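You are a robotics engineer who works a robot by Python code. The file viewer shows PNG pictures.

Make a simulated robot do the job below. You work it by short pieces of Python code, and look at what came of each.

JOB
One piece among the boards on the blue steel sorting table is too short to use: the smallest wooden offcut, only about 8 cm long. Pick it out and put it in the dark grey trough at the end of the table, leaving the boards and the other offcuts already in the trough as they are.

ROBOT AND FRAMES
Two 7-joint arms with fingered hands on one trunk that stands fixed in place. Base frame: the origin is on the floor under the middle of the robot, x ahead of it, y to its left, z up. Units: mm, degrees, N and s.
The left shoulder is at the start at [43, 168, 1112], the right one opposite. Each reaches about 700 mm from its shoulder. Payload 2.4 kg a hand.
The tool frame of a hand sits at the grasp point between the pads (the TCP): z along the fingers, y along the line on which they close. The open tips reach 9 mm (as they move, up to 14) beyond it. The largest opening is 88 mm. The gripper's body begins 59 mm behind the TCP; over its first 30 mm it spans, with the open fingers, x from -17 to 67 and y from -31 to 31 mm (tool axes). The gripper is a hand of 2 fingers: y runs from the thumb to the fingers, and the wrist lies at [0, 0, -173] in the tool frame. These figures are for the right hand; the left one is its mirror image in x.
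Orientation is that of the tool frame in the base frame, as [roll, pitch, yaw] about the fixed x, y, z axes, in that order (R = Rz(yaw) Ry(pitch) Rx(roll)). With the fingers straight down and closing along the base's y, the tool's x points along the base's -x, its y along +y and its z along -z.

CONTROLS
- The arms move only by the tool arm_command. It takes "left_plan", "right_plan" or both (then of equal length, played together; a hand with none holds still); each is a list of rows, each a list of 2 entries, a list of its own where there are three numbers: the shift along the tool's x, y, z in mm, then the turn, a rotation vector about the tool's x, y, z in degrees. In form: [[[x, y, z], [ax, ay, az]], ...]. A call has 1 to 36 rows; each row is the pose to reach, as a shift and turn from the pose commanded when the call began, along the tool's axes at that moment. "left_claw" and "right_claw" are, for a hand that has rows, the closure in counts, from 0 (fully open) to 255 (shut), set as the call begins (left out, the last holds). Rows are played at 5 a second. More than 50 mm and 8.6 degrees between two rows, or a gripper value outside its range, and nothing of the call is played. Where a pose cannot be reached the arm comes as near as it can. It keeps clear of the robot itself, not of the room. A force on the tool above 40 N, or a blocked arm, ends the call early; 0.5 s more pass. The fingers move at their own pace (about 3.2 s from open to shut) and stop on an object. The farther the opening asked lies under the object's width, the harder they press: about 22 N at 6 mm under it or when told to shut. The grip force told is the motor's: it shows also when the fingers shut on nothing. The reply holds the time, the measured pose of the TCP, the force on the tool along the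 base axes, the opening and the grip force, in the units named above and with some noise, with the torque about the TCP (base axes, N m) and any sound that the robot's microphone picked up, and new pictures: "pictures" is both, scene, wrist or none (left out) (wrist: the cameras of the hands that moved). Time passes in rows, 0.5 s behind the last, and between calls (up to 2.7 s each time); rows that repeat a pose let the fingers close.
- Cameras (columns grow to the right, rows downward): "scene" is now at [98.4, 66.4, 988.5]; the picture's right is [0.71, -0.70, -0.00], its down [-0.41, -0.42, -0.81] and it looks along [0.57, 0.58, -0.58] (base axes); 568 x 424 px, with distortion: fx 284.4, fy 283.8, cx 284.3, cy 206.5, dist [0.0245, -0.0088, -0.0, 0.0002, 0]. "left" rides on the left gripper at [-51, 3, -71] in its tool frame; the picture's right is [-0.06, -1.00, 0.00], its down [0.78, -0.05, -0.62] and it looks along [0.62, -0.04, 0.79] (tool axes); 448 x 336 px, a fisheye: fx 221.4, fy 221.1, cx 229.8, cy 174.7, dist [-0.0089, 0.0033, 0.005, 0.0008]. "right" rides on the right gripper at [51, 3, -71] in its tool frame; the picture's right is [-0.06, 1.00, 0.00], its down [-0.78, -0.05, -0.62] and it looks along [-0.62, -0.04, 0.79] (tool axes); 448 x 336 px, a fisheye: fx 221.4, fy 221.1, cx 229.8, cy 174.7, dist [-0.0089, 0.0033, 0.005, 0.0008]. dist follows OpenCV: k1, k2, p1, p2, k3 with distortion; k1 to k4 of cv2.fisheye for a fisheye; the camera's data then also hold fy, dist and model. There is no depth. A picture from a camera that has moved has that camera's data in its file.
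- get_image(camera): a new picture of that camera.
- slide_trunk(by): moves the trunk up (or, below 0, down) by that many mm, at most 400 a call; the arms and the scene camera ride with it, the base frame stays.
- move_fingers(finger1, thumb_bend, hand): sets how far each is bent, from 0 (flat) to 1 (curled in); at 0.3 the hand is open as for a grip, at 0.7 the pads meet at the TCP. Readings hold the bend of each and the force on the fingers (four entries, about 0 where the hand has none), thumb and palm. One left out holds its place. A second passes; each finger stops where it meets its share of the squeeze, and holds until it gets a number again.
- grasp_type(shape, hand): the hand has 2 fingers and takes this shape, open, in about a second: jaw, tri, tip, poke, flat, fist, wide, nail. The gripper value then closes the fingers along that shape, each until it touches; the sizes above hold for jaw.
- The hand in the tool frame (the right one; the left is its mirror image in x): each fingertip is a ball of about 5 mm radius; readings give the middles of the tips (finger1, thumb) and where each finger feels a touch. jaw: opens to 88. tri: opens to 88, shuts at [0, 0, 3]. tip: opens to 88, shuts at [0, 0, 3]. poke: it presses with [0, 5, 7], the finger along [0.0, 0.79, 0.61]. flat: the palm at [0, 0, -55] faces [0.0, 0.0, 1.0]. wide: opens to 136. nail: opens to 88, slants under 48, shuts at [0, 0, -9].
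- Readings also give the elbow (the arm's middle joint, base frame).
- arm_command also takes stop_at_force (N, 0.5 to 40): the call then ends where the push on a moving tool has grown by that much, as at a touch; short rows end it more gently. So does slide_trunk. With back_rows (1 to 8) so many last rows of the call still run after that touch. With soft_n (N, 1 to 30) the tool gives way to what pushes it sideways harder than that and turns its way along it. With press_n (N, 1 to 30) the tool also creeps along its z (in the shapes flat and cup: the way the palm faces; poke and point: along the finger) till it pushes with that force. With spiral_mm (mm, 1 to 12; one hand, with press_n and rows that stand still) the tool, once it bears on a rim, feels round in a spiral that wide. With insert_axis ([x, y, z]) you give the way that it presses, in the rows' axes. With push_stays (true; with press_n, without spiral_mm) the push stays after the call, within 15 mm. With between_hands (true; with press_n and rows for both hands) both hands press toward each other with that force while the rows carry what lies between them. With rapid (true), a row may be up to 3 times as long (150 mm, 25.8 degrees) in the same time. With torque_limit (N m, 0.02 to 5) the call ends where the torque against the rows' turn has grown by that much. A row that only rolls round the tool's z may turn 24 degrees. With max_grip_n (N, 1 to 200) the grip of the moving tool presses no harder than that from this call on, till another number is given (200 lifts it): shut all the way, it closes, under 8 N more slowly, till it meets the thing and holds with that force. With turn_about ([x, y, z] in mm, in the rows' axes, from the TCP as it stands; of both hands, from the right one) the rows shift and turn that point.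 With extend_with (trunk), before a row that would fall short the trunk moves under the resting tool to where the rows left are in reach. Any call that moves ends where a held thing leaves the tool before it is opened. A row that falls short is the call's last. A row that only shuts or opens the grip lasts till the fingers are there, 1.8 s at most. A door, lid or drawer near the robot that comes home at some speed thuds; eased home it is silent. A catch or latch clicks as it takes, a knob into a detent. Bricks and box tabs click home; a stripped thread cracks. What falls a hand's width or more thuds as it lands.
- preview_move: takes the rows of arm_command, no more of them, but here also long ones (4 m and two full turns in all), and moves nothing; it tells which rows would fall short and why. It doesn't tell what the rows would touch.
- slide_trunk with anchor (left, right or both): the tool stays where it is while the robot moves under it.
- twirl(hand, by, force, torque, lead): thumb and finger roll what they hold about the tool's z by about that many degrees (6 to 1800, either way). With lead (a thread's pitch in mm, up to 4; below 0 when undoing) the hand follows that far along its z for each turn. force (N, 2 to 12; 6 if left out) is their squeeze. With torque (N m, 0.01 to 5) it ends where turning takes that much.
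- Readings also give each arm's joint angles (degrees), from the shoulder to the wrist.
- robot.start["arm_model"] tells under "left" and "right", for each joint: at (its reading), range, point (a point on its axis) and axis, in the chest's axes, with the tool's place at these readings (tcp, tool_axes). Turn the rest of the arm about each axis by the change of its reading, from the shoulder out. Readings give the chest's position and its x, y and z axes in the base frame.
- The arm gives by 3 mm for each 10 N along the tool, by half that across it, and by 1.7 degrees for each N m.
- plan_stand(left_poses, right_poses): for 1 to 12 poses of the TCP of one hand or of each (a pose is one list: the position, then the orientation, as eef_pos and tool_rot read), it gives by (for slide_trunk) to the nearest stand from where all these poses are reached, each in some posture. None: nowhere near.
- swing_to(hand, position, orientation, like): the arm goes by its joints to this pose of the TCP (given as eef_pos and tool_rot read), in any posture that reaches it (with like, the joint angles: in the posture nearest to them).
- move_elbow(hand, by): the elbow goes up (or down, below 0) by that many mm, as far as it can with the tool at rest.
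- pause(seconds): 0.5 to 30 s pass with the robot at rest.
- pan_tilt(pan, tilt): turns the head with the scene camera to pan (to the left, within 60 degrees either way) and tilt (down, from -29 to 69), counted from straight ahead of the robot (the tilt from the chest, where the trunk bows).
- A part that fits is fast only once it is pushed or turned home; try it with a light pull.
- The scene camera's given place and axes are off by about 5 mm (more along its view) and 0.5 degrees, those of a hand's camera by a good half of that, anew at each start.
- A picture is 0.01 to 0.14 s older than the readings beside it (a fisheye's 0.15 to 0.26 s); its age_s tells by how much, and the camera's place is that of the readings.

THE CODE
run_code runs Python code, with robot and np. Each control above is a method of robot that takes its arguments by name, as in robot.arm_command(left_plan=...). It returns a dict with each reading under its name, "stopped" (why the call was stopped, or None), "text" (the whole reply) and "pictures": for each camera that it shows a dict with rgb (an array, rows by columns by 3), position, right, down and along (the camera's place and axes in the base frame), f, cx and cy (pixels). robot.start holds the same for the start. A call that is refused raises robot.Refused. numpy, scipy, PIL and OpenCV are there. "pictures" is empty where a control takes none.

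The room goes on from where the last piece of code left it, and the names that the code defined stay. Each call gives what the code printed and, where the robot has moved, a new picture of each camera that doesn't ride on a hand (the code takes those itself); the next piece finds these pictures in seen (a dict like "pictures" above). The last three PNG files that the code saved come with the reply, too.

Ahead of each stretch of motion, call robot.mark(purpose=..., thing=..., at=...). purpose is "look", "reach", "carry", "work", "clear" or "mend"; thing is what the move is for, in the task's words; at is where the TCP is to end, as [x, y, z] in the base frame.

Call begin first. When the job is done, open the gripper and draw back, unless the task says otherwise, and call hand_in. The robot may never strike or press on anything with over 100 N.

Request:
begin()

```text
The code runs in /workdir/runs/start0.
clock: 0.0
left_eef_pos: [294.8, 321.9, 1038.2]
left_tool_rot: [-179.9, -0.1, -179.9]
left_force: [0.3, 0.9, -0.6]
left_wrist_torque: [0.0, -0.04, 0.01]
left_finger_gap: 88.0
left_finger_force: 0.1
left_shape: jaw
left_bend: [0.3, 0.3]
left_finger forces: [0.1, 0.1, 0.0, 0.0, 0.0, 0.0]
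left_fingertips: [[0.1, 48.6, 3.3], [-0.4, -49.8, 3.8]]
left_joint angles: [60.6, 82.2, -29.3, 119.7, 99.6, -114.9, 127.2]
left_elbow: [96.3, 434.5, 1103.7]
right_eef_pos: [351.7, 60.2, 1011.3]
right_tool_rot: [-179.9, 0.0, -179.9]
right_force: [-0.3, -0.4, 0.6]
right_wrist_torque: [-0.03, -0.02, 0.03]
right_finger_gap: 88.0
right_finger_force: 0.0
right_shape: jaw
right_bend: [0.3, 0.3]
right_finger forces: [0.1, 0.0, 0.1, 0.0, 0.1, 0.0]
right_fingertips: [[0.4, 48.9, 3.8], [-0.5, -50.0, 3.3]]
right_joint angles: [86.6, 5.2, -64.5, 96.4, 83.4, -115.3, -2.3]
right_elbow: [309.1, -168.4, 1084.5]
trunk travel left (down, up): [-342.0, 508.0]
chest position: [25.7, 1.2, 1113.0]
chest axes: [[0.9956, -0.0002, -0.094], [0.0, 1.0, -0.0017], [0.094, 0.0017, 0.9956]]
head pan, tilt: [45.5, 35.5]
at 0 s; pictures: scene
```

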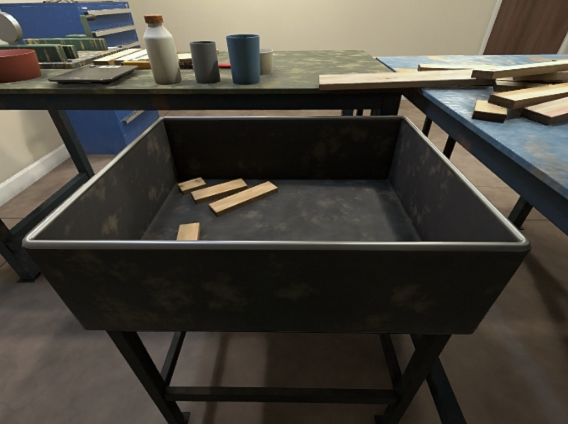

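```python
from PIL import Image
import cv2
s=robot.start
print(s.keys())
print(s['arm_model'])
p0=s['pictures']['scene']
print({k:v for k,v in p0.items() if k!='rgb'})
def save(p,name,sc=2):
    im=Image.fromarray(p['rgb']); im=im.resize((im.width*sc,im.height*sc),Image.LANCZOS); im.save(name)
save(p0,'s0.png')
r=robot.get_image(camera='left'); print(r.keys()); pl0=r['pictures']['left']; save(pl0,'l0.png')
r=robot.get_image(camera='right'); pr0=r['pictures']['right']; save(pr0,'r0.png')
print({k:v for k,v in pl0.items() if k!='rgb'})
print({k:v for k,v in pr0.items() if k!='rgb'})
```

```text
dict_keys(['stopped', 'text', 'clock', 'left_eef_pos', 'left_tool_rot', 'left_force', 'left_wrist_torque', 'left_finger_gap', 'left_finger_force', 'left_shape', 'left_bend', 'left_finger forces', 'left_fingertips', 'left_joint angles', 'left_elbow', 'right_eef_pos', 'right_tool_rot', 'right_force', 'right_wrist_torque', 'right_finger_gap', 'right_finger_force', 'right_shape', 'right_bend', 'right_finger forces', 'right_fingertips', 'right_joint angles', 'right_elbow', 'trunk travel left (down, up)', 'chest position', 'chest axes', 'head pan, tilt', 'pictures', 'arm_model'])
{'left': {'at': [60.63, 82.21, -29.3, 119.68, 99.56, -114.95, 127.18], 'range': [[-66.0, 170.0], [-23.0, 147.0], [-147.0, 147.0], [2.0, 144.0], [-164.0, 164.0], [-115.0, 115.0], [-172.0, 172.0]], 'point': [[16.3, 101.8, 0.3], [16.3, 165.9, 0.4], [25.9, 246.3, -4.8], [71.6, 432.0, -2.6], [140.2, 410.9, 42.0], [255.4, 317.7, 124.8], [260.7, 317.8, 70.0]], 'axis': [[0.0002, -1.0, -0.0017], [0.4877, -0.0014, 0.873], [-0.1182, -0.9909, 0.0644], [0.5156, -0.1167, -0.8488], [-0.6787, 0.549, -0.4878], [-0.6013, -0.7968, -0.0601], [-0.096, -0.0027, 0.9954]], 'slides': [False, False, False, False, False, False, False], 'tcp':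 [272.0, 318.2, -47.5], 'tool_axes': [[-0.9954, -0.0001, -0.096], [-0.0003, 1.0, 0.0027], [0.096, 0.0027, -0.9954]]}, 'right': {'at': [86.61, 5.22, -64.5, 96.39, 83.37, -115.31, -2.32], 'range': [[-66.0, 170.0], [-23.0, 147.0], [-147.0, 147.0], [2.0, 144.0], [-164.0, 164.0], [-115.0, 115.0], [-172.0, 172.0]], 'point': [[16.4, -105.7, 0.0], [16.4, -169.7, -0.1], [97.0, -177.1, -4.7], [288.2, -169.6, -3.5], [315.2, -97.2, 30.6], [314.2, 56.0, 103.7], [319.5, 56.1, 49.0]], 'axis': [[0.0002, -1.0, -0.0017], [-0.0559, 0.0017, -0.9984], [0.9943, -0.0906, -0.0558], [0.0115, -0.4303, 0.9026], [-0.0055, 0.9026, 0.4304], [0.9946, -0.0398, 0.0963], [0.0964, 0.0015, -0.9953]], 'slides': [False, False, False, False, False, False, False], 'tcp': [330.9, 56.2, -68.6], 'tool_axes': [[-0.9953, -0.0007, -0.0964], [-0.0009, 1.0, 0.0014], [0.0964, 0.0015, -0.9953]]}}
{'position': array([ 98.4,  66.4, 988.5]), 'right': array([ 0.7132, -0.701 , -0.0011]), 'down': array([-0.4096, -0.4155, -0.8122]), 'along': array([ 0.5689,  0.5797, -0.5834]), 'f': 284.4, 'cx': 284.3, 'cy': 206.5, 'fy': 283.8, 'dist': array([ 0.0245, -0.0088, -0.    ,  0.0002,  0.    ]), 'model': 'radial', 'age_s': 0.045}
dict_keys(['stopped', 'text', 'taken', 'pictures'])
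{'position': array([ 347.9,  325.3, 1108. ]), 'right': array([ 0.0618, -0.9981,  0.0014]), 'down': array([-0.7839, -0.0476,  0.6191]), 'along': array([-0.6178, -0.0394, -0.7853]), 'f': 221.4, 'cx': 229.8, 'cy': 174.7, 'fy': 221.1, 'dist': array([-0.0089,  0.0033,  0.005 ,  0.0008]), 'model': 'fisheye', 'age_s': 0.223}
{'position': array([ 303.3,   64.2, 1082.9]), 'right': array([ 0.0612,  0.9981, -0.0029]), 'down': array([ 0.7835, -0.0462,  0.6197]), 'along': array([ 0.6184, -0.0402, -0.7849]), 'f': 221.4, 'cx': 229.8, 'cy': 174.7, 'fy': 221.1, 'dist': array([-0.0089,  0.0033,  0.005 ,  0.0008]), 'model': 'fisheye', 'age_s': 0.174}
at 0 s; pictures: s0.png, l0.png, r0.png
```

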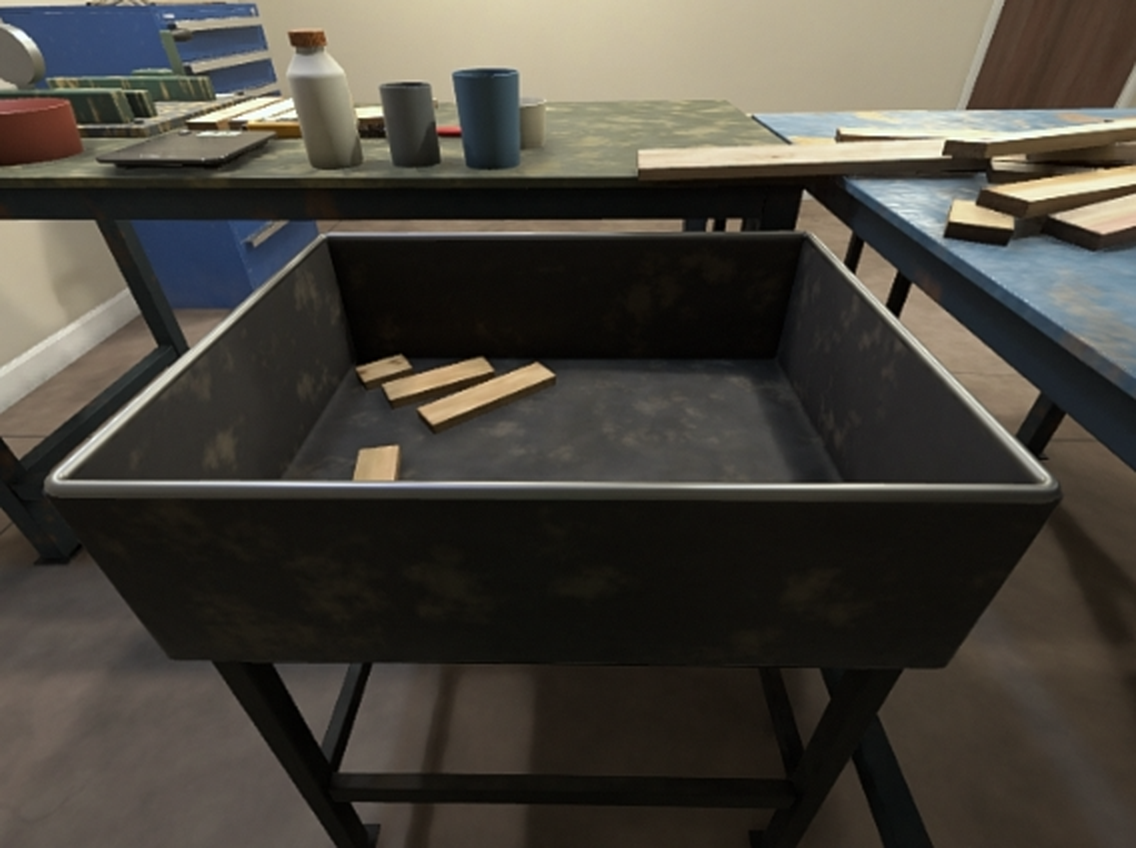

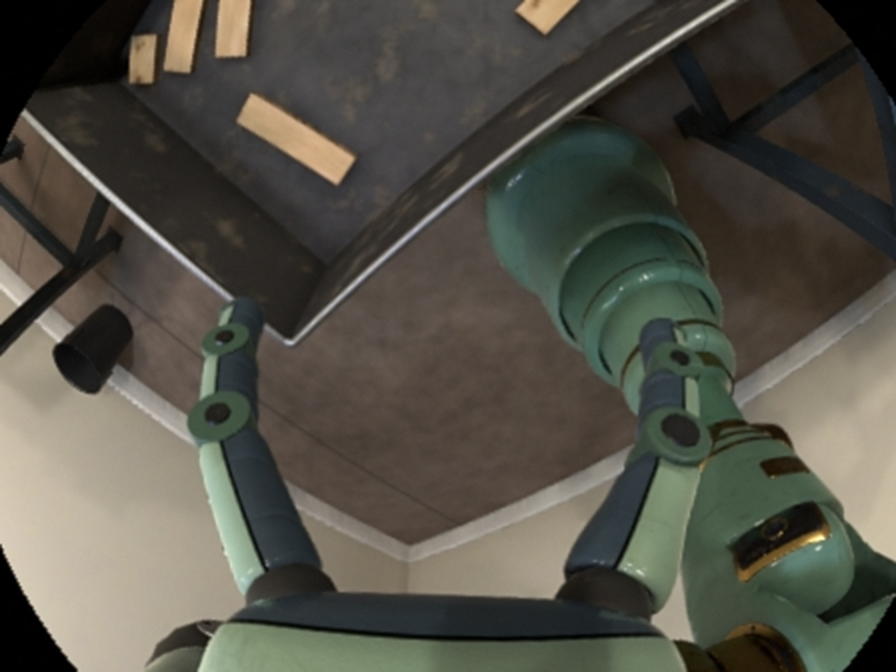

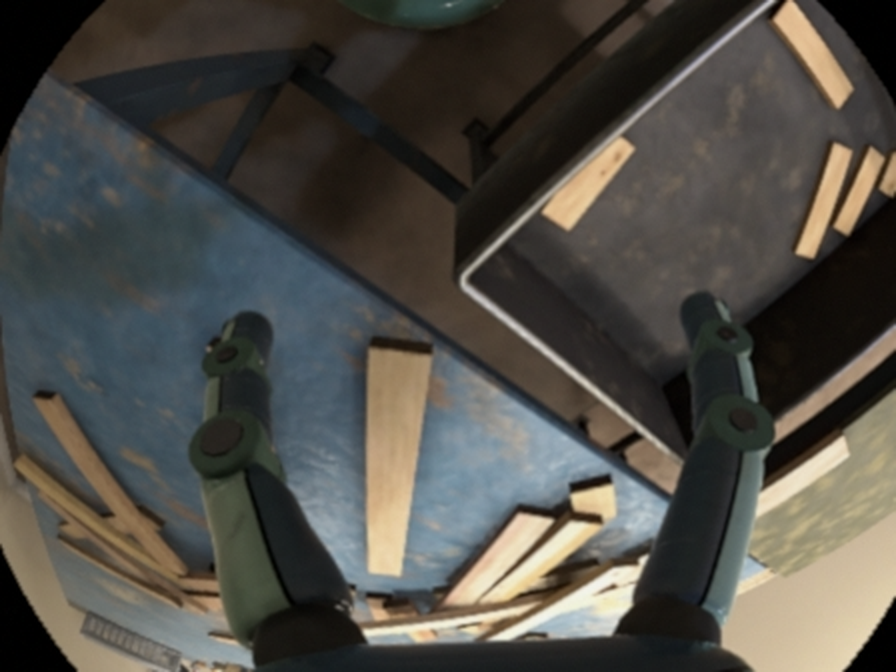

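```python
robot.mark(purpose="look", thing="boards on the blue sorting table", at=[351.7,60.2,1011.3])
r=robot.pan_tilt(pan=-12, tilt=28)
print(r['text'])
p1=r['pictures']['scene']; save(p1,'s1.png',3)
print({k:v for k,v in p1.items() if k!='rgb'})
```

```text
clock: 1.7
left_eef_pos: [294.7, 321.5, 1038.3]
left_tool_rot: [-179.8, -0.1, -179.9]
left_force: [-0.2, 0.0, -0.1]
left_wrist_torque: [-0.01, -0.02, -0.01]
left_finger_gap: 88.0
left_finger_force: 0.1
left_shape: jaw
left_bend: [0.3, 0.3]
left_finger forces: [0.0, 0.0, 0.0, 0.0, 0.1, 0.0]
left_fingertips: [[0.1, 48.6, 3.3], [-0.4, -49.8, 3.8]]
left_joint angles: [60.6, 82.2, -29.3, 119.7, 99.6, -115.0, 127.3]
left_elbow: [98.5, 432.5, 1105.1]
right_eef_pos: [351.6, 60.0, 1011.6]
right_tool_rot: [-179.8, -0.1, -179.8]
right_force: [0.4, -0.5, 0.3]
right_wrist_torque: [0.01, -0.04, 0.02]
right_finger_gap: 88.0
right_finger_force: 0.0
right_shape: jaw
right_bend: [0.3, 0.3]
right_finger forces: [0.0, 0.0, 0.0, 0.0, 0.0, 0.0]
right_fingertips: [[0.4, 48.9, 3.8], [-0.5, -50.0, 3.3]]
right_joint angles: [86.6, 5.2, -64.5, 96.4, 83.5, -115.4, -2.3]
right_elbow: [309.1, -168.4, 1084.5]
trunk travel left (down, up): [-342.0, 508.0]
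chest position: [25.8, 1.1, 1113.0]
chest axes: [[0.9956, -0.0002, -0.094], [0.0, 1.0, -0.0017], [0.094, 0.0016, 0.9956]]
head pan, tilt: [-12.1, 28.0]
{'position': array([ 127.1,  -18.1, 1000.6]), 'right': array([-0.2095, -0.9778,  0.0023]), 'down': array([-0.4625,  0.097 , -0.8813]), 'along': array([ 0.8615, -0.1857, -0.4726]), 'f': 284.4, 'cx': 284.3, 'cy': 206.5, 'fy': 283.8, 'dist': array([ 0.0245, -0.0088, -0.    ,  0.0002,  0.    ]), 'model': 'radial', 'age_s': 0.023}
at 2 s; pictures: scene, s1.png
```

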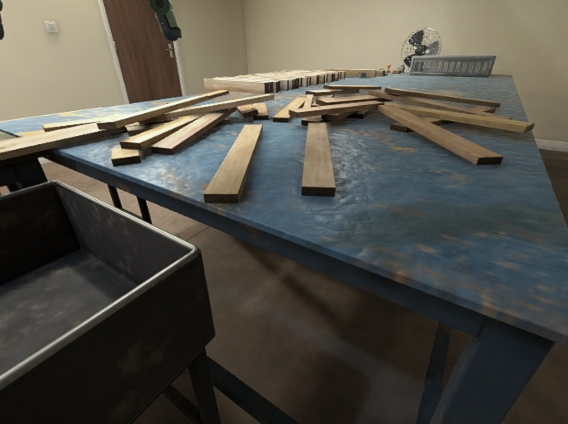

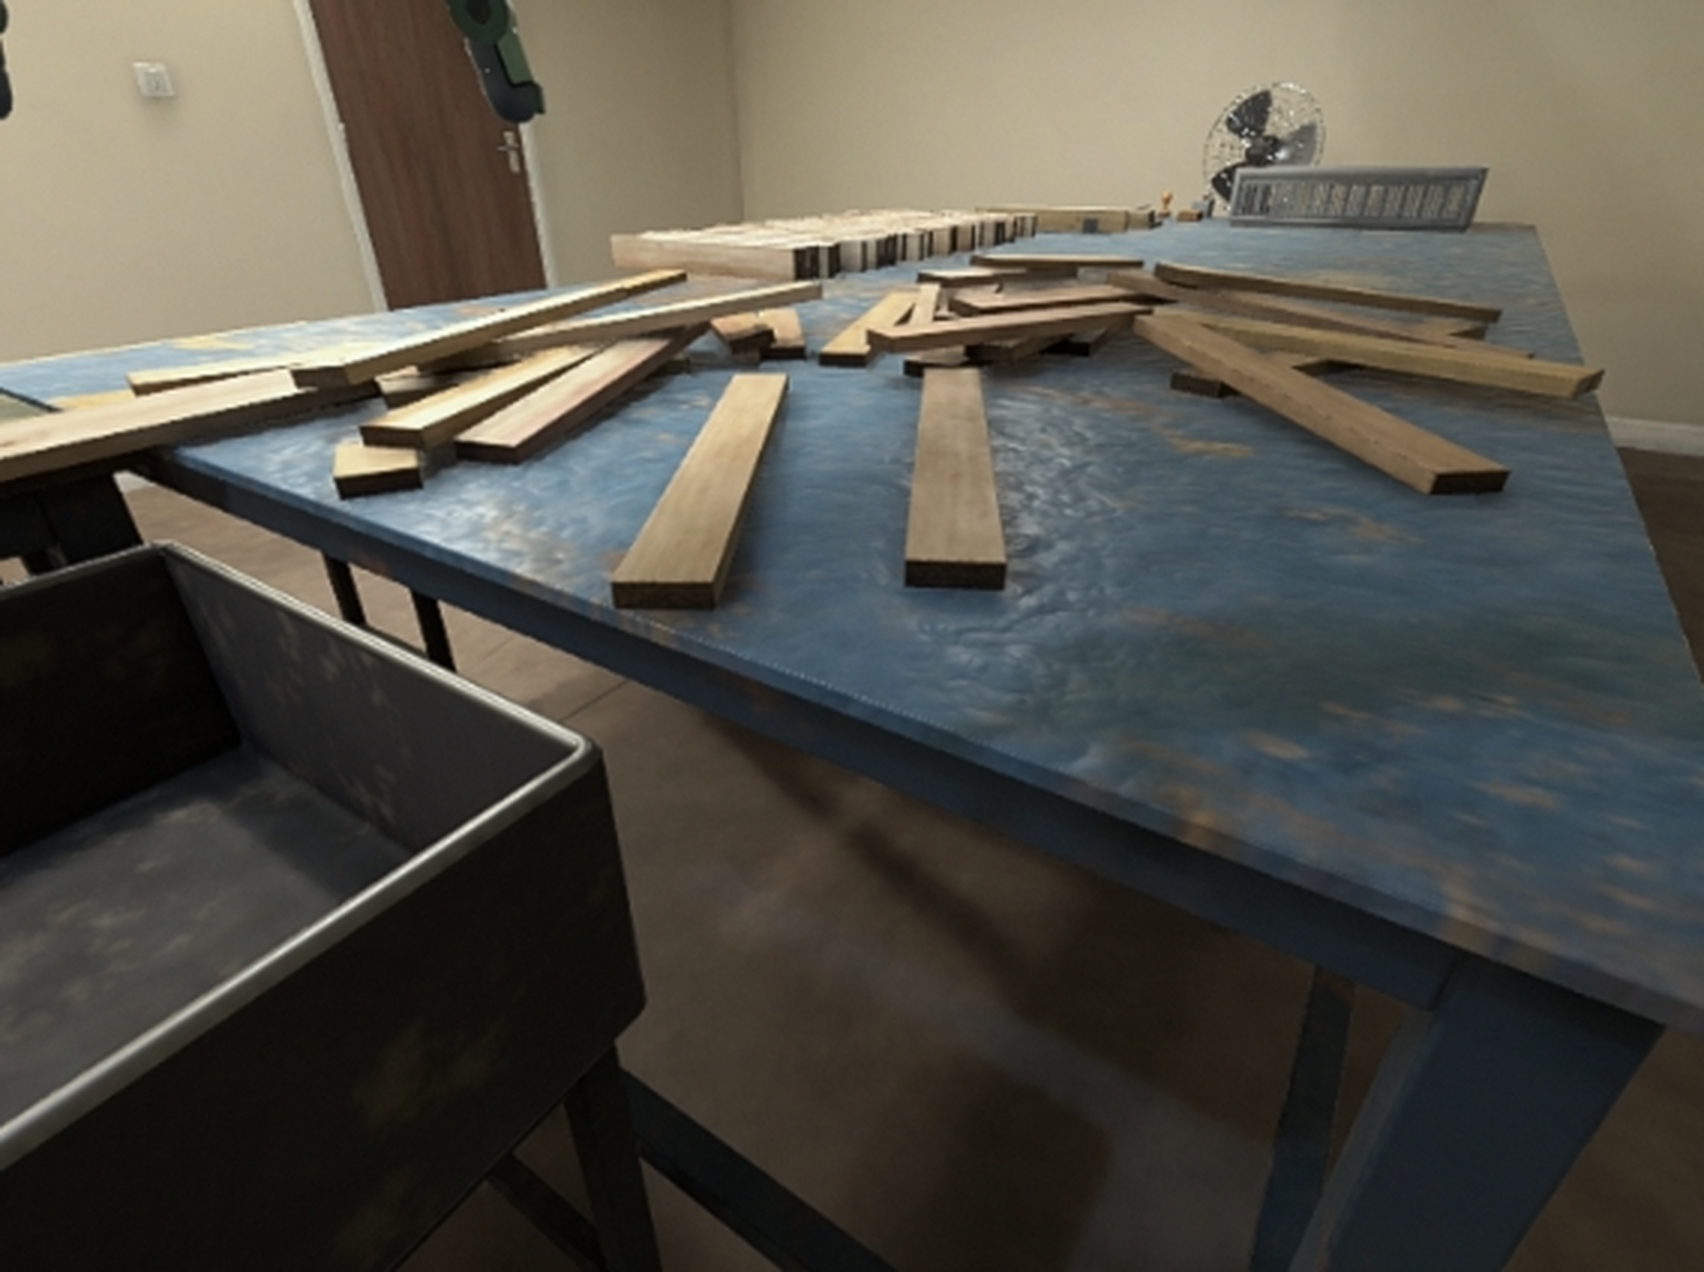

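```python
def ray(p,u,v):
    K=np.array([[p['f'],0,p['cx']],[0,p['fy'],p['cy']],[0,0,1.]])
    pt=np.array([[[u,v]]],float)
    if p['model']=='fisheye':
        n=cv2.fisheye.undistortPoints(pt,K,np.array(p['dist'],float).reshape(4,1))[0,0]
    else:
        n=cv2.undistortPoints(pt,K,np.array(p['dist'],float))[0,0]
    d=n[0]*np.array(p['right'])+n[1]*np.array(p['down'])+np.array(p['along'])
    return np.array(p['position'],float), d/np.linalg.norm(d)
def tri(obs):
    A=np.zeros((3,3));b=np.zeros(3);rs=[]
    for p,u,v in obs:
        o,d=ray(p,u,v);M=np.eye(3)-np.outer(d,d);A+=M;b+=M@o;rs.append((o,M))
    X=np.linalg.solve(A,b)
    return X.round(1),[round(float(np.linalg.norm(M@(X-o))),1) for o,M in rs]
def onz(p,u,v,z):
    o,d=ray(p,u,v);return (o+d*(z-o[2])/d[2]).round(1)
def proj(p,X):
    X=np.atleast_2d(np.array(X,float))-p['position']
    c=np.stack([X@p['right'],X@p['down'],X@p['along']],1)
    K=np.array([[p['f'],0,p['cx']],[0,p['fy'],p['cy']],[0,0,1.]])
    if p['model']=='fisheye':
        uv,_=cv2.fisheye.projectPoints(c[None],np.zeros(3),np.zeros(3),K,np.array(p['dist'],float).reshape(4,1))
    else:
        uv,_=cv2.projectPoints(c,np.zeros(3),np.zeros(3),K,np.array(p['dist'],float))
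    return uv.reshape(-1,2)
def sc(u,v,k): return ((u+.5)/k-.5,(v+.5)/k-.5)
print('board near left top', tri([(p1,*sc(611,583,3)),(pr0,*sc(432,353,2))]))
print('board near right top', tri([(p1,*sc(714,584,3)),(pr0,*sc(369,346,2))]))
print('board far left top', tri([(p1,*sc(735,375,3)),(pr0,*sc(401,575,2))]))
print('cand left', tri([(p1,*sc(335,479,3)),(pr0,*sc(612,483,2)),(p0,*sc(947,222,2))]))
print('cand right', tri([(p1,*sc(419,468,3)),(pr0,*sc(571,493,2)),(p0,*sc(1012,230,2))]))
print('trough corner', tri([(p1,*sc(590,748,3)),(pr0,*sc(463,281,2)),(p0,*sc(1053,487,2))]))
def crop(p,box,name,k=8):
    im=Image.fromarray(p['rgb']).crop(box); im=im.resize((im.width*k,im.height*k),Image.BICUBIC); im.save(name)
crop(p1,(90,80,290,190),'c1.png',7)
crop(p1,(260,70,460,180),'c2.png',7)
crop(pr0,(160,220,350,336),'c3.png',7)
```

```text
board near left top (array([515.7,  23.6, 818.9]), [5.7, 5.7])
board near right top (array([507.6, -25.3, 817. ]), [5.8, 5.8])
board far left top (array([948.1, -73.6, 820.2]), [8.1, 8.1])
cand left (array([699.7, 197.5, 825.5]), [6.6, 5.4, 2.8])
cand right (array([711.9, 151.8, 825.8]), [7.1, 6.9, 2.8])
trough corner (array([499. ,  45.5, 738.6]), [7.0, 8.6, 2.7])
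at 2 s; pictures: c1.png, c2.png, c3.png
```

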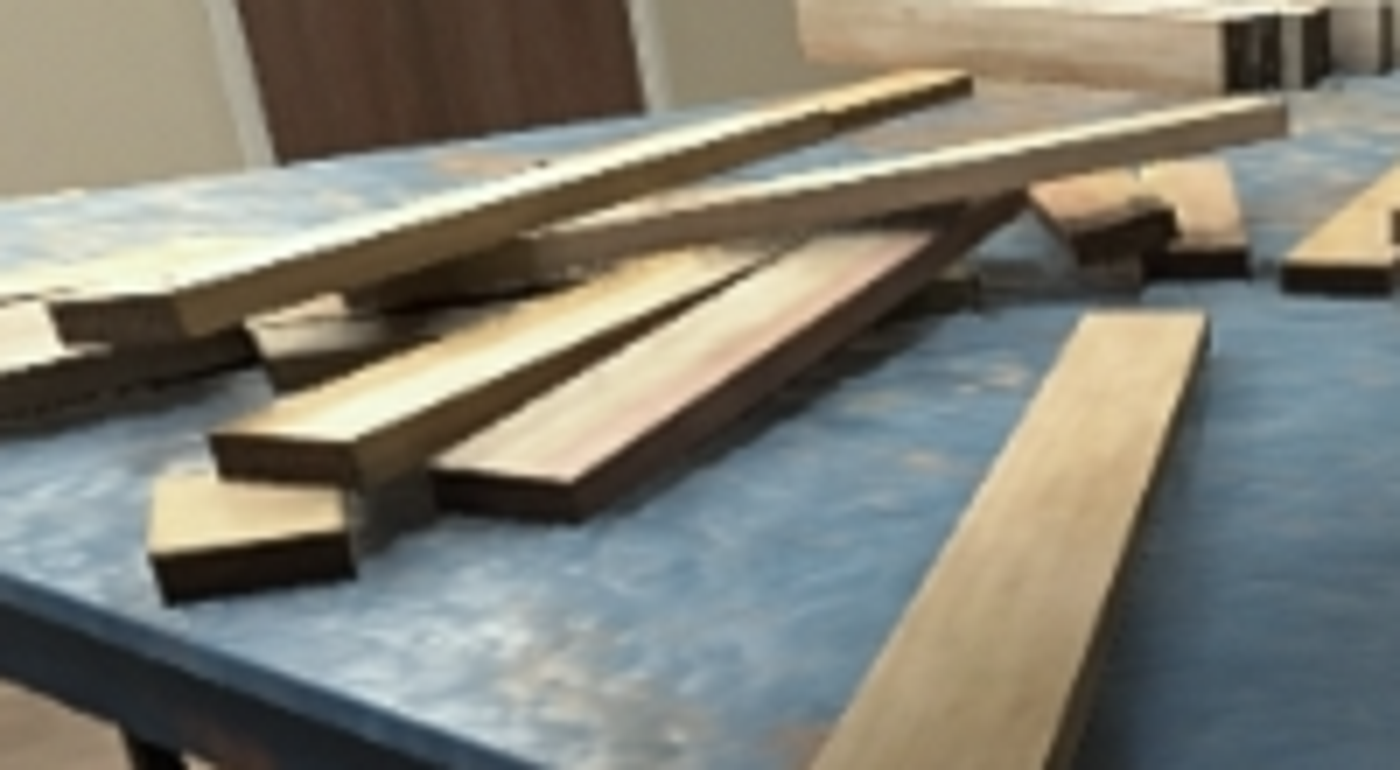

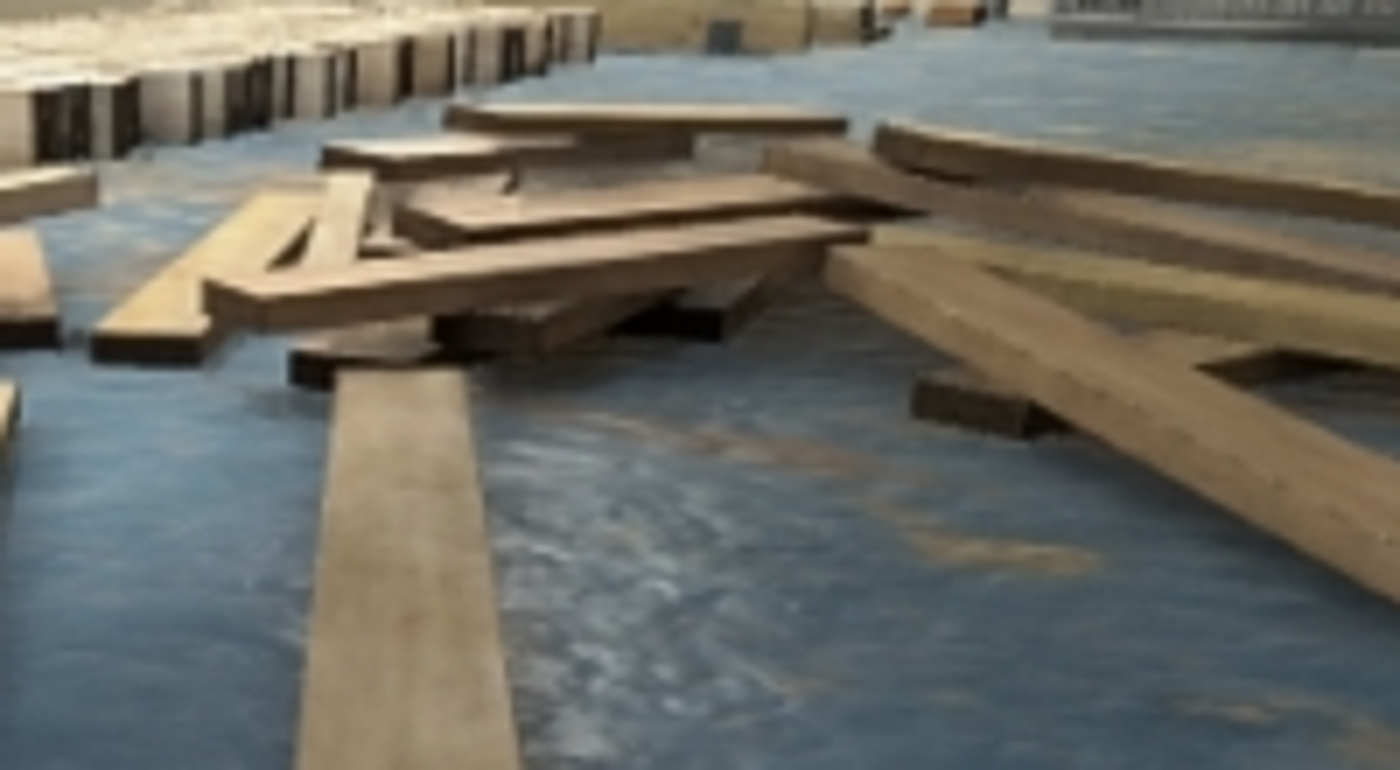

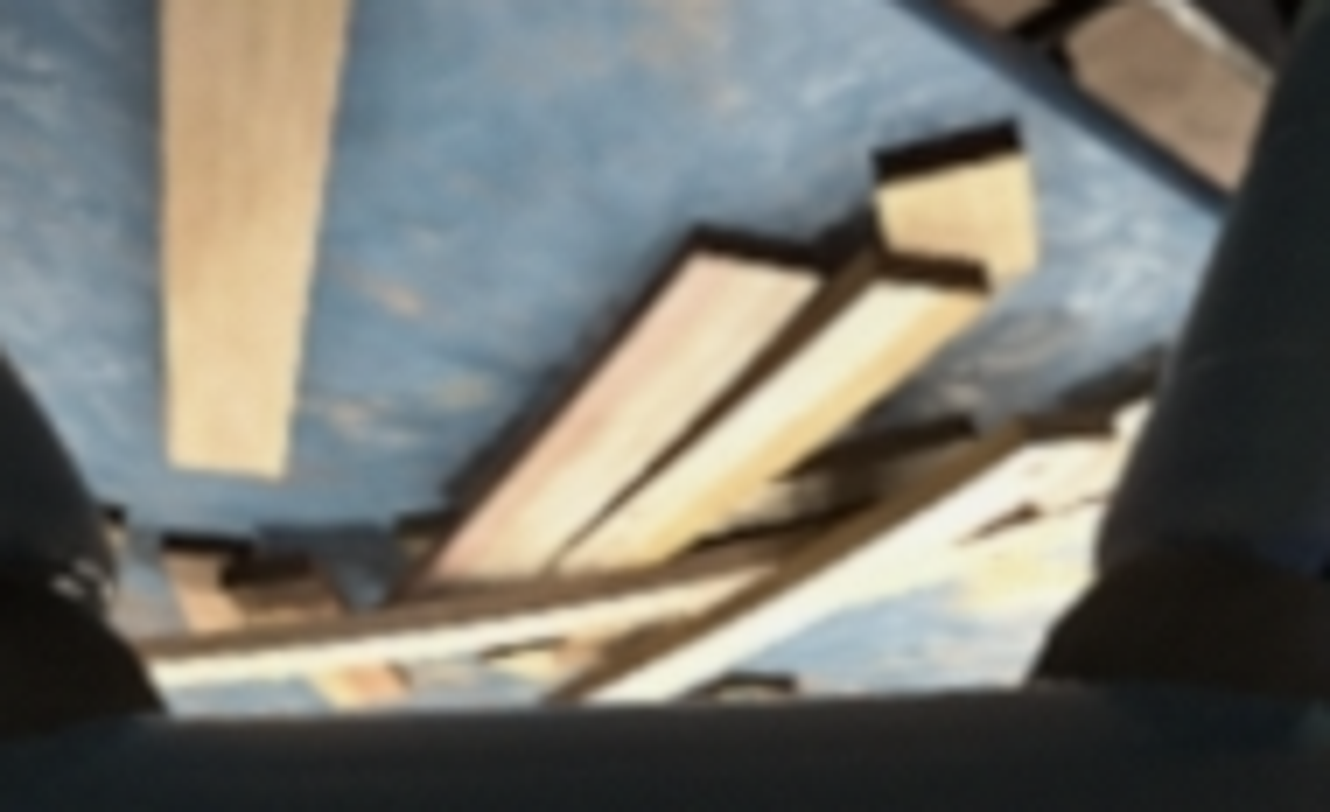

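```python
def cc(u,v,box,k): return ((u+.5)/k-.5+box[0],(v+.5)/k-.5+box[1])
b3=(160,220);b1=(90,80)
for z in (815,825):
    print('z',z)
    for n,(u,v) in dict(nl=(1025,152),nr=(878,188),fl=(1036,270)).items(): print(n,onz(pr0,*cc(u,v,b3,7),z))
    for n,(u,v) in dict(nl=(150,556),nr=(349,530),fl=(155,478)).items(): print(' s',n,onz(p1,*cc(u,v,b1,7),z))
print('upper board near top l', tri([(p1,*cc(208,433,b1,7)),(pr0,*cc(988,294,b3,7)),(p0,*sc(980,190,2))]))
print('upper board near top r', tri([(p1,*cc(356,443,b1,7)),(pr0,*cc(878,279,b3,7)),(p0,*sc(1028,200,2))]))
print('trough corners', tri([(p0,*sc(52,484,2)),(pl0,*sc(290,341,2))]), tri([(p0,*sc(806,234,2)),(p1,*sc(160,545,3))]))
for z in (740,770):
  print([onz(p0,*sc(u,v,2),z) for u,v in [(52,484),(1053,487),(806,234),(324,236)]])
from scipy.spatial.transform import Rotation as Rot
def Rof(rpy): return Rot.from_euler('xyz',rpy,degrees=True).as_matrix()
def rpy(R): return Rot.from_matrix(R).as_euler('xyz',degrees=True).round(2).tolist()
Rd=np.diag([-1.,1,-1])
def Rg(yaw,lean): # fingers lean forward by 'lean' toward heading yaw
    return Rot.from_euler('z',yaw,degrees=True).as_matrix()@Rot.from_euler('y',-lean,degrees=True).as_matrix()@Rd
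print(Rg(15,40))
for lean in (0,15,30,45,60):
    try:
        r=robot.plan_stand(left_poses=[[725,180,815]+rpy(Rg(15,lean))]); print(lean,r['text'])
    except Exception as e: print(lean,e)
crop(p0,(448,50,568,140),'c0.png',10)
```

```text
z 815
nl [713.6 208.6 815. ]
nr [726.7 161.6 815. ]
fl [794.1 230.  815. ]
 s nl [730.3 202.4 815. ]
 s nr [744.7 153.6 815. ]
 s fl [811.9 224.2 815. ]
z 825
nl [698.3 203.2 825. ]
nr [710.9 158.  825. ]
fl [775.8 223.8 825. ]
 s nl [697.8 190.6 825. ]
 s nr [711.4 144.3 825. ]
 s fl [775.  211.2 825. ]
upper board near top l (array([758.8, 194.4, 842.9]), [6.0, 5.1, 2.4])
upper board near top r (array([740.2, 152.8, 843.8]), [8.2, 6.6, 3.9])
trough corners (array([ 53.9, 496.9, 734.2]), [0.8, 0.8]) (array([860.5, 388.1, 732.4]), [3.9, 3.9])
[array([ 54.3, 488.2, 740. ]), array([501.1,  44.1, 740. ]), array([849.3, 384.2, 740. ]), array([392.2, 825.3, 740. ])]
[array([ 59.6, 437.3, 770. ]), array([452.5,  46.8, 770. ]), array([758.6, 345.8, 770. ]), array([356.7, 733.7, 770. ])]
[[-0.73994211 -0.25881905  0.62088515]
 [-0.19826689  0.96592583  0.16636568]
 [-0.64278761  0.         -0.76604444]]
0 by: None
15 by: None
30 by: None
45 by: None
60 by: -300.0
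at 2 s; pictures: scene, c0.png
```

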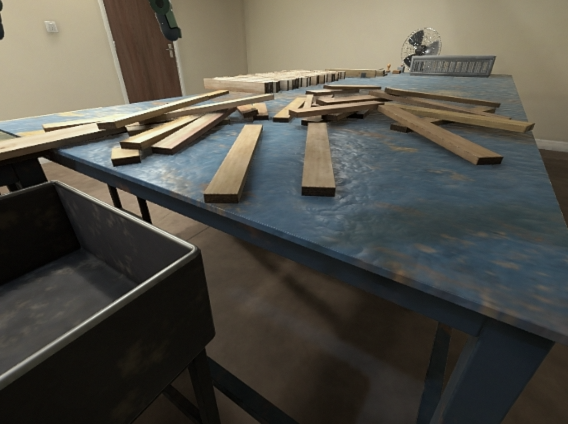

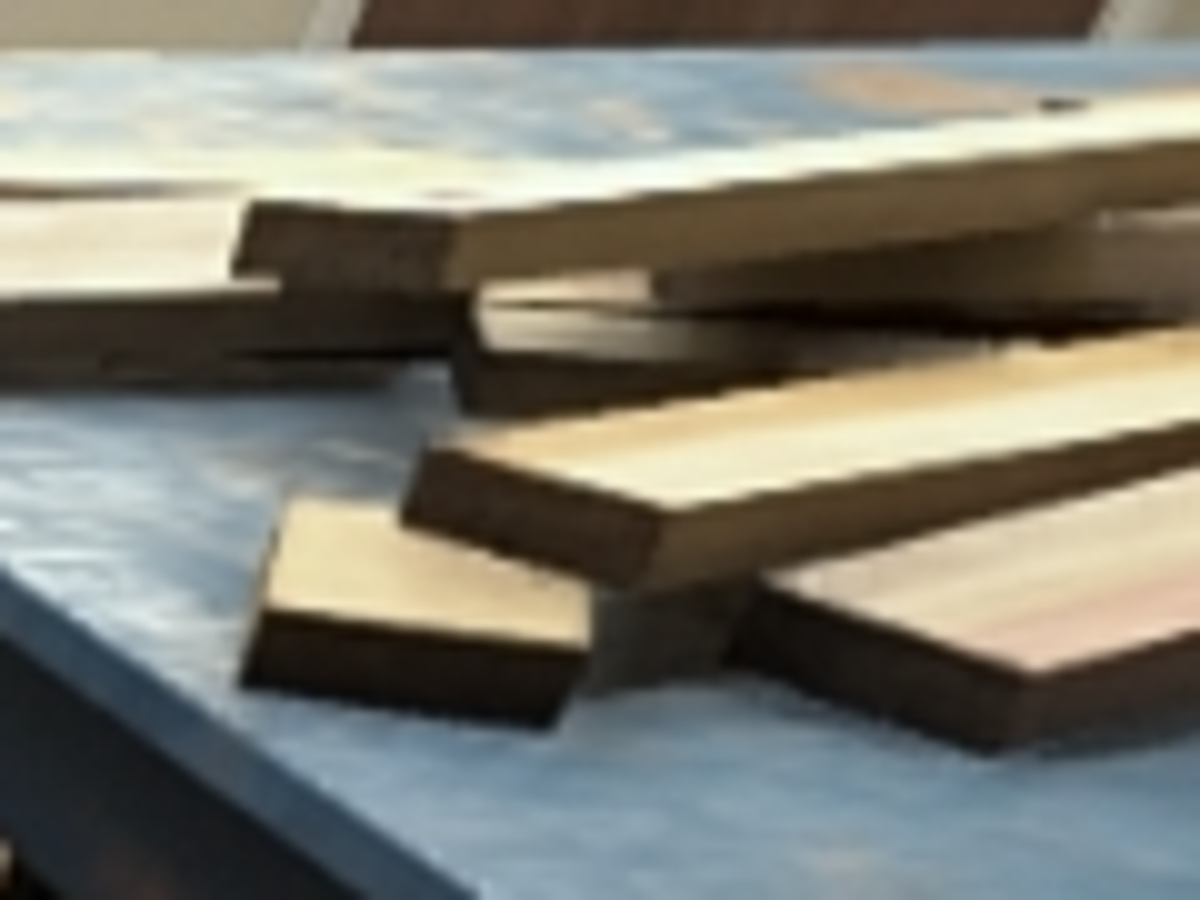

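```python
import time
t=time.time()
for x in (690,705,720,735):
    out=[]
    for lean in (35,45,50,55,60,70,80):
        r=robot.plan_stand(left_poses=[[x,178,817]+rpy(Rg(15,lean))]); out.append((lean,r['by']))
    print('L',x,out,time.time()-t)
Rz180=np.diag([-1.,-1,1])
for x in (690,720):
    out=[]
    for lean in (45,60,80):
        r=robot.plan_stand(right_poses=[[x,178,817]+rpy(Rg(15,lean)@Rz180)]); out.append((lean,r['by']))
    print('R',x,out,time.time()-t)
print(r)
# trough floor
print('offcut A', tri([(p0,*sc(360,449,2)),(pl0,*sc(237,122,2)),(pr0,*sc(853,88,2))]))
print('offcut A', tri([(p0,*sc(400,446,2)),(pl0,*sc(252,93,2)),(pr0,*sc(837,109,2))]))
print('offcut B', tri([(p0,*sc(418,408,2)),(pl0,*sc(215,56,2)),(pr0,*sc(852,150,2))]))
print('floor corner', tri([(p0,*sc(779,358,2)),(p1,*sc(243,746,3)),(pr0,*sc(662,385,2))]))
```

```text
L 690 [(35, None), (45, -300.0), (50, -300.0), (55, -300.0), (60, -300.0), (70, -300.0), (80, -300.0)] 0.802156925201416
L 705 [(35, None), (45, None), (50, -300.0), (55, -300.0), (60, -300.0), (70, -300.0), (80, -300.0)] 1.5614395141601562
L 720 [(35, None), (45, None), (50, None), (55, -300.0), (60, -300.0), (70, -300.0), (80, -300.0)] 2.3082125186920166
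L 735 [(35, None), (45, None), (50, None), (55, None), (60, None), (70, -300.0), (80, -300.0)] 3.063607931137085
R 690 [(45, None), (60, None), (80, None)] 3.407907485961914
R 720 [(45, None), (60, None), (80, None)] 3.7333641052246094
{'stopped': None, 'text': 'by: None', 'by': None, 'pictures': {}}
offcut A (array([278. , 594.3, 581.6]), [5.4, 2.9, 2.8])
offcut A (array([314. , 570.9, 579.1]), [5.9, 4.0, 2.6])
offcut B (array([367.8, 617.7, 582. ]), [5.8, 3.4, 2.5])
floor corner (array([793.5, 358.8, 580.7]), [4.9, 10.3, 10.9])
at 2 s; pictures: scene
```

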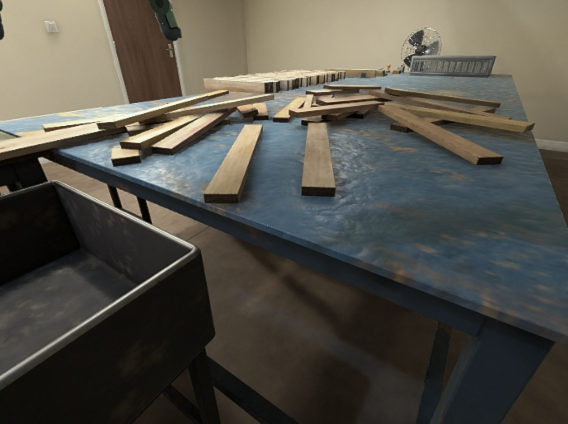

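```python
def ps(pos,R): return robot.plan_stand(left_poses=[list(map(float,pos))+rpy(R)])['by']
for z in (500,600,700,750,800,850,900,950,1000,1100,1200,1300,1500):
    lo,hi=500,900;b=None
    for i in range(8):
        m=(lo+hi)/2
        bb=ps([m,168,z],Rg(0,90))
        if bb is None: hi=m
        else: lo=m;b=bb
    print(z,round(lo),round(lo-173),b)
for x in range(560,740,15):
    print(x,[ps([x,178,817],Rg(15,l)) for l in (45,55,65)])
```

```text
code6:7: UserWarning: Gimbal lock detected. Setting third angle to zero since it is not possible to uniquely determine all angles.
  bb=ps([m,168,z],Rg(0,90))
500 667 494 -300.0
600 728 555 -300.0
700 761 588 -300.0
750 769 596 -300.0
800 772 599 -300.0
850 770 597 -300.0
900 764 591 -300.0
950 752 579 -300.0
1000 739 566 -200.0
1100 719 546 -100.0
1200 703 530 0.0
1300 694 521 100.0
1500 689 516 400.0
560 [-100.0, -100.0, -100.0]
575 [-100.0, -100.0, -100.0]
590 [-100.0, -100.0, -100.0]
605 [-200.0, -100.0, -100.0]
620 [-300.0, -200.0, -200.0]
635 [-300.0, -200.0, -200.0]
650 [-300.0, -300.0, -200.0]
665 [-300.0, -300.0, -300.0]
680 [-300.0, -300.0, -300.0]
695 [-300.0, -300.0, -300.0]
710 [None, -300.0, -300.0]
725 [None, None, -300.0]
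at 2 s; pictures: scene
```

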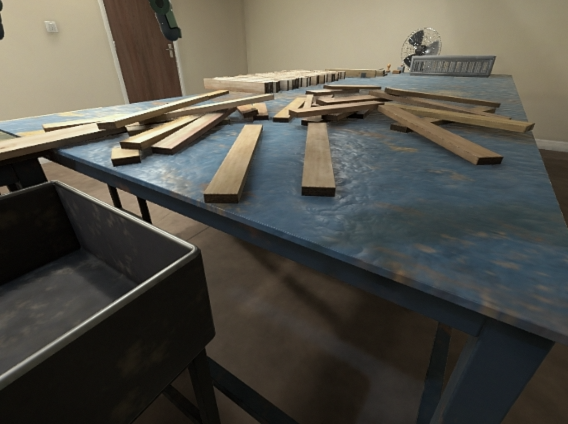

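```python
import warnings; warnings.filterwarnings('ignore')
st=robot.start
print('table end edge',[onz(p1,*sc(u,v,3),805) for u,v in [(170,447),(600,605),(1100,785),(1700,1010)]])
print('table right edge',[onz(p1,*sc(u,v,3),805) for u,v in [(1700,690),(1610,430),(1535,228)]])
print('table corner',onz(pr0,*sc(50,75,2),805))
print('offcuts')
for pts in [[(542,211),(568,231),(635,150),(620,137)],[(795,253),(815,260),(852,150),(833,142)],[(833,227),(849,236),(884,158),(870,146)],[(771,20),(790,0),(853,88),(837,109)]]:
    print([onz(pr0,*sc(u,v,2),580)[:2].tolist() for u,v in pts])
AM=st['arm_model']
def fk(hand,q,cp,ca):
    m=AM[hand];R=np.eye(3);t=np.zeros(3);pts=[];axs=[]
    for i in range(7):
        p=np.array(m['point'][i]);a=np.array(m['axis'][i]);a=a/np.linalg.norm(a)
        pts.append(R@p+t);axs.append(R@a)
        Ri=Rot.from_rotvec(a*np.radians(q[i]-m['at'][i])).as_matrix()
        t=R@(p-Ri@p)+t;R=R@Ri
    C=np.array(ca).T;cp=np.array(cp)
    return C@(R@np.array(m['tcp'])+t)+cp, C@R@np.array(m['tool_axes']).T, np.array(pts)@C.T+cp, np.array(axs)@C.T
for h in('left','right'):
    P,R,pts,_=fk(h,st[h+'_joint angles'],st['chest position'],st['chest axes']);print(h,P.round(1),rpy(R),pts.round(0).tolist())
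def rows_from(P0,R0,poses):
    return [[(R0.T@(np.array(P)-P0)).round(2).tolist(),np.degrees(Rot.from_matrix(R0.T@R).as_rotvec()).round(2).tolist()] for P,R in poses]
def ease(n):
    t=np.arange(1,n+1)/n;return (1-np.cos(np.pi*t))/2
def line(P0,R0,P1,R1,n):
    rv=Rot.from_matrix(R0.T@R1).as_rotvec()
    return [(P0+(np.array(P1)-P0)*s,R0@Rot.from_rotvec(rv*s).as_matrix()) for s in ease(n)]
PL=np.array(st['left_eef_pos']);RL=Rof(st['left_tool_rot']);PR=np.array(st['right_eef_pos']);RR=Rof(st['right_tool_rot'])
r=robot.preview_move(left_plan=rows_from(PL,RL,line(PL,RL,[590,190,1130],Rg(15,56),14)),right_plan=rows_from(PR,RR,line(PR,RR,[400,-120,1130],Rg(30,30),14)))
print(r)
```

```text
table end edge [array([865.1, 356.9, 805. ]), array([525.8,  25.9, 805. ]), array([ 344.2, -154.7,  805. ]), array([ 228.5, -265.3,  805. ])]
table right edge [array([ 351.1, -427.4,  805. ]), array([ 679.8, -769.6,  805. ]), array([ 2649.2, -2796.5,   805. ])]
table corner [ 235.  -247.8  805. ]
offcuts
[[492.5, 149.8], [519.8, 183.4], [412.7, 261.8], [397.7, 241.7]]
[[542.7, 555.7], [552.5, 606.1], [366.9, 623.0], [362.4, 577.9]]
[[493.0, 624.6], [504.9, 671.2], [365.5, 705.4], [353.4, 663.2]]
[[221.4, 438.4], [187.5, 466.9], [277.1, 600.0], [313.9, 573.7]]
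left [ 292.   319.  1039.4] [180.0, 0.11, 179.98] [[42.0, 103.0, 1112.0], [42.0, 167.0, 1112.0], [51.0, 247.0, 1105.0], [97.0, 433.0, 1103.0], [169.0, 412.0, 1141.0], [292.0, 319.0, 1213.0], [292.0, 319.0, 1157.0]]
right [ 348.5   57.4 1013.5] [180.0, 0.11, -179.94] [[42.0, -105.0, 1112.0], [42.0, -169.0, 1112.0], [122.0, -176.0, 1099.0], [312.0, -168.0, 1083.0], [342.0, -96.0, 1114.0], [348.0, 57.0, 1187.0], [348.0, 57.0, 1132.0]]
{'stopped': None, 'text': 'every row is in reach\nleft fingertips at the last pose, as now bent (base frame): [[579.0, 236.0, 1129.0], [605.0, 140.0, 1129.0]]\nright fingertips at the last pose, as now bent (base frame): [[377.0, -78.0, 1128.0], [425.0, -163.0, 1129.0]]', 'every row is in reach': '', 'left fingertips at the last pose, as now bent (base frame)': [[579.0, 236.0, 1129.0], [605.0, 140.0, 1129.0]], 'right fingertips at the last pose, as now bent (base frame)': [[377.0, -78.0, 1128.0], [425.0, -163.0, 1129.0]], 'pictures': {}}
at 2 s; pictures: scene
```

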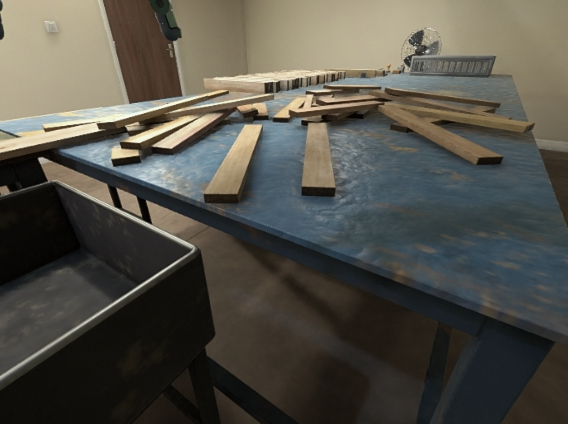

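```python
cmd={'left':(PL,RL),'right':(PR,RR)}
def brief(r):
    for k in ('stopped','clock','left_eef_pos','left_tool_rot','left_force','left_wrist_torque','left_finger_gap','left_finger_force','left_finger forces','left_fingertips','left_joint angles','left_elbow','right_eef_pos','right_joint angles','right_elbow','chest position','chest axes','trunk travel left (down, up)'):
        print(k,r.get(k))
    for k in r:
        if k not in st and k!='pictures': print('*',k,r[k])
TL=(np.array([599.,146,1140]),Rg(15,56)); TR=(np.array([440.,-80,1195]),Rg(50,42))
lp=rows_from(PL,RL,line(PL,RL,*TL,14)); rp=rows_from(PR,RR,line(PR,RR,*TR,14))
pv=robot.preview_move(left_plan=lp,right_plan=rp); print(pv['text'])
if 'every row is in reach' in pv['text']:
    robot.mark(purpose="reach", thing="smallest wooden offcut", at=TL[0].tolist())
    r=robot.arm_command(left_plan=lp,right_plan=rp,left_claw=45,pictures='both'); brief(r); r1=r
    cmd['left']=TL;cmd['right']=TR
    pl1=robot.get_image(camera='left')['pictures']['left']; save(pl1,'l1.png',3)
    pr1=robot.get_image(camera='right')['pictures']['right']; save(pr1,'r1.png',3)
```

```text
every row is in reach
left fingertips at the last pose, as now bent (base frame): [[588.0, 192.0, 1139.0], [614.0, 96.0, 1139.0]]
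right fingertips at the last pose, as now bent (base frame): [[404.0, -48.0, 1193.0], [478.0, -112.0, 1194.0]]
stopped None
clock 5.6
left_eef_pos [598.9, 144.4, 1137.9]
left_tool_rot [179.7, 55.9, -165.5]
left_force [0.2, 0.8, -0.7]
left_wrist_torque [0.0, -0.01, 0.02]
left_finger_gap 71.5
left_finger_force 0.1
left_finger forces [0.0, 0.0, 0.0, 0.0, 0.0, 0.0]
left_fingertips [[-0.1, 41.9, 4.5], [0.2, -41.7, 3.0]]
left_joint angles [98.3, 27.4, -66.6, 79.0, 38.2, -86.3, 146.4]
left_elbow [296.2, 270.4, 1135.9]
right_eef_pos [440.6, -82.2, 1197.1]
right_joint angles [105.4, 40.9, -55.1, 97.2, 96.2, -88.5, -78.9]
right_elbow [256.8, -329.9, 1165.3]
chest position [28.0, 0.1, 1111.8]
chest axes [[0.9954, 0.0, -0.0955], [0.0, 1.0, 0.0003], [0.0955, -0.0003, 0.9954]]
trunk travel left (down, up) [-342.0, 508.0]
* left joints allow a turn about the tool's z of [340.0, -80.0]
* right joints allow a turn about the tool's z of [250.0, -90.0]
at 6 s; pictures: scene, l1.png, r1.png
```

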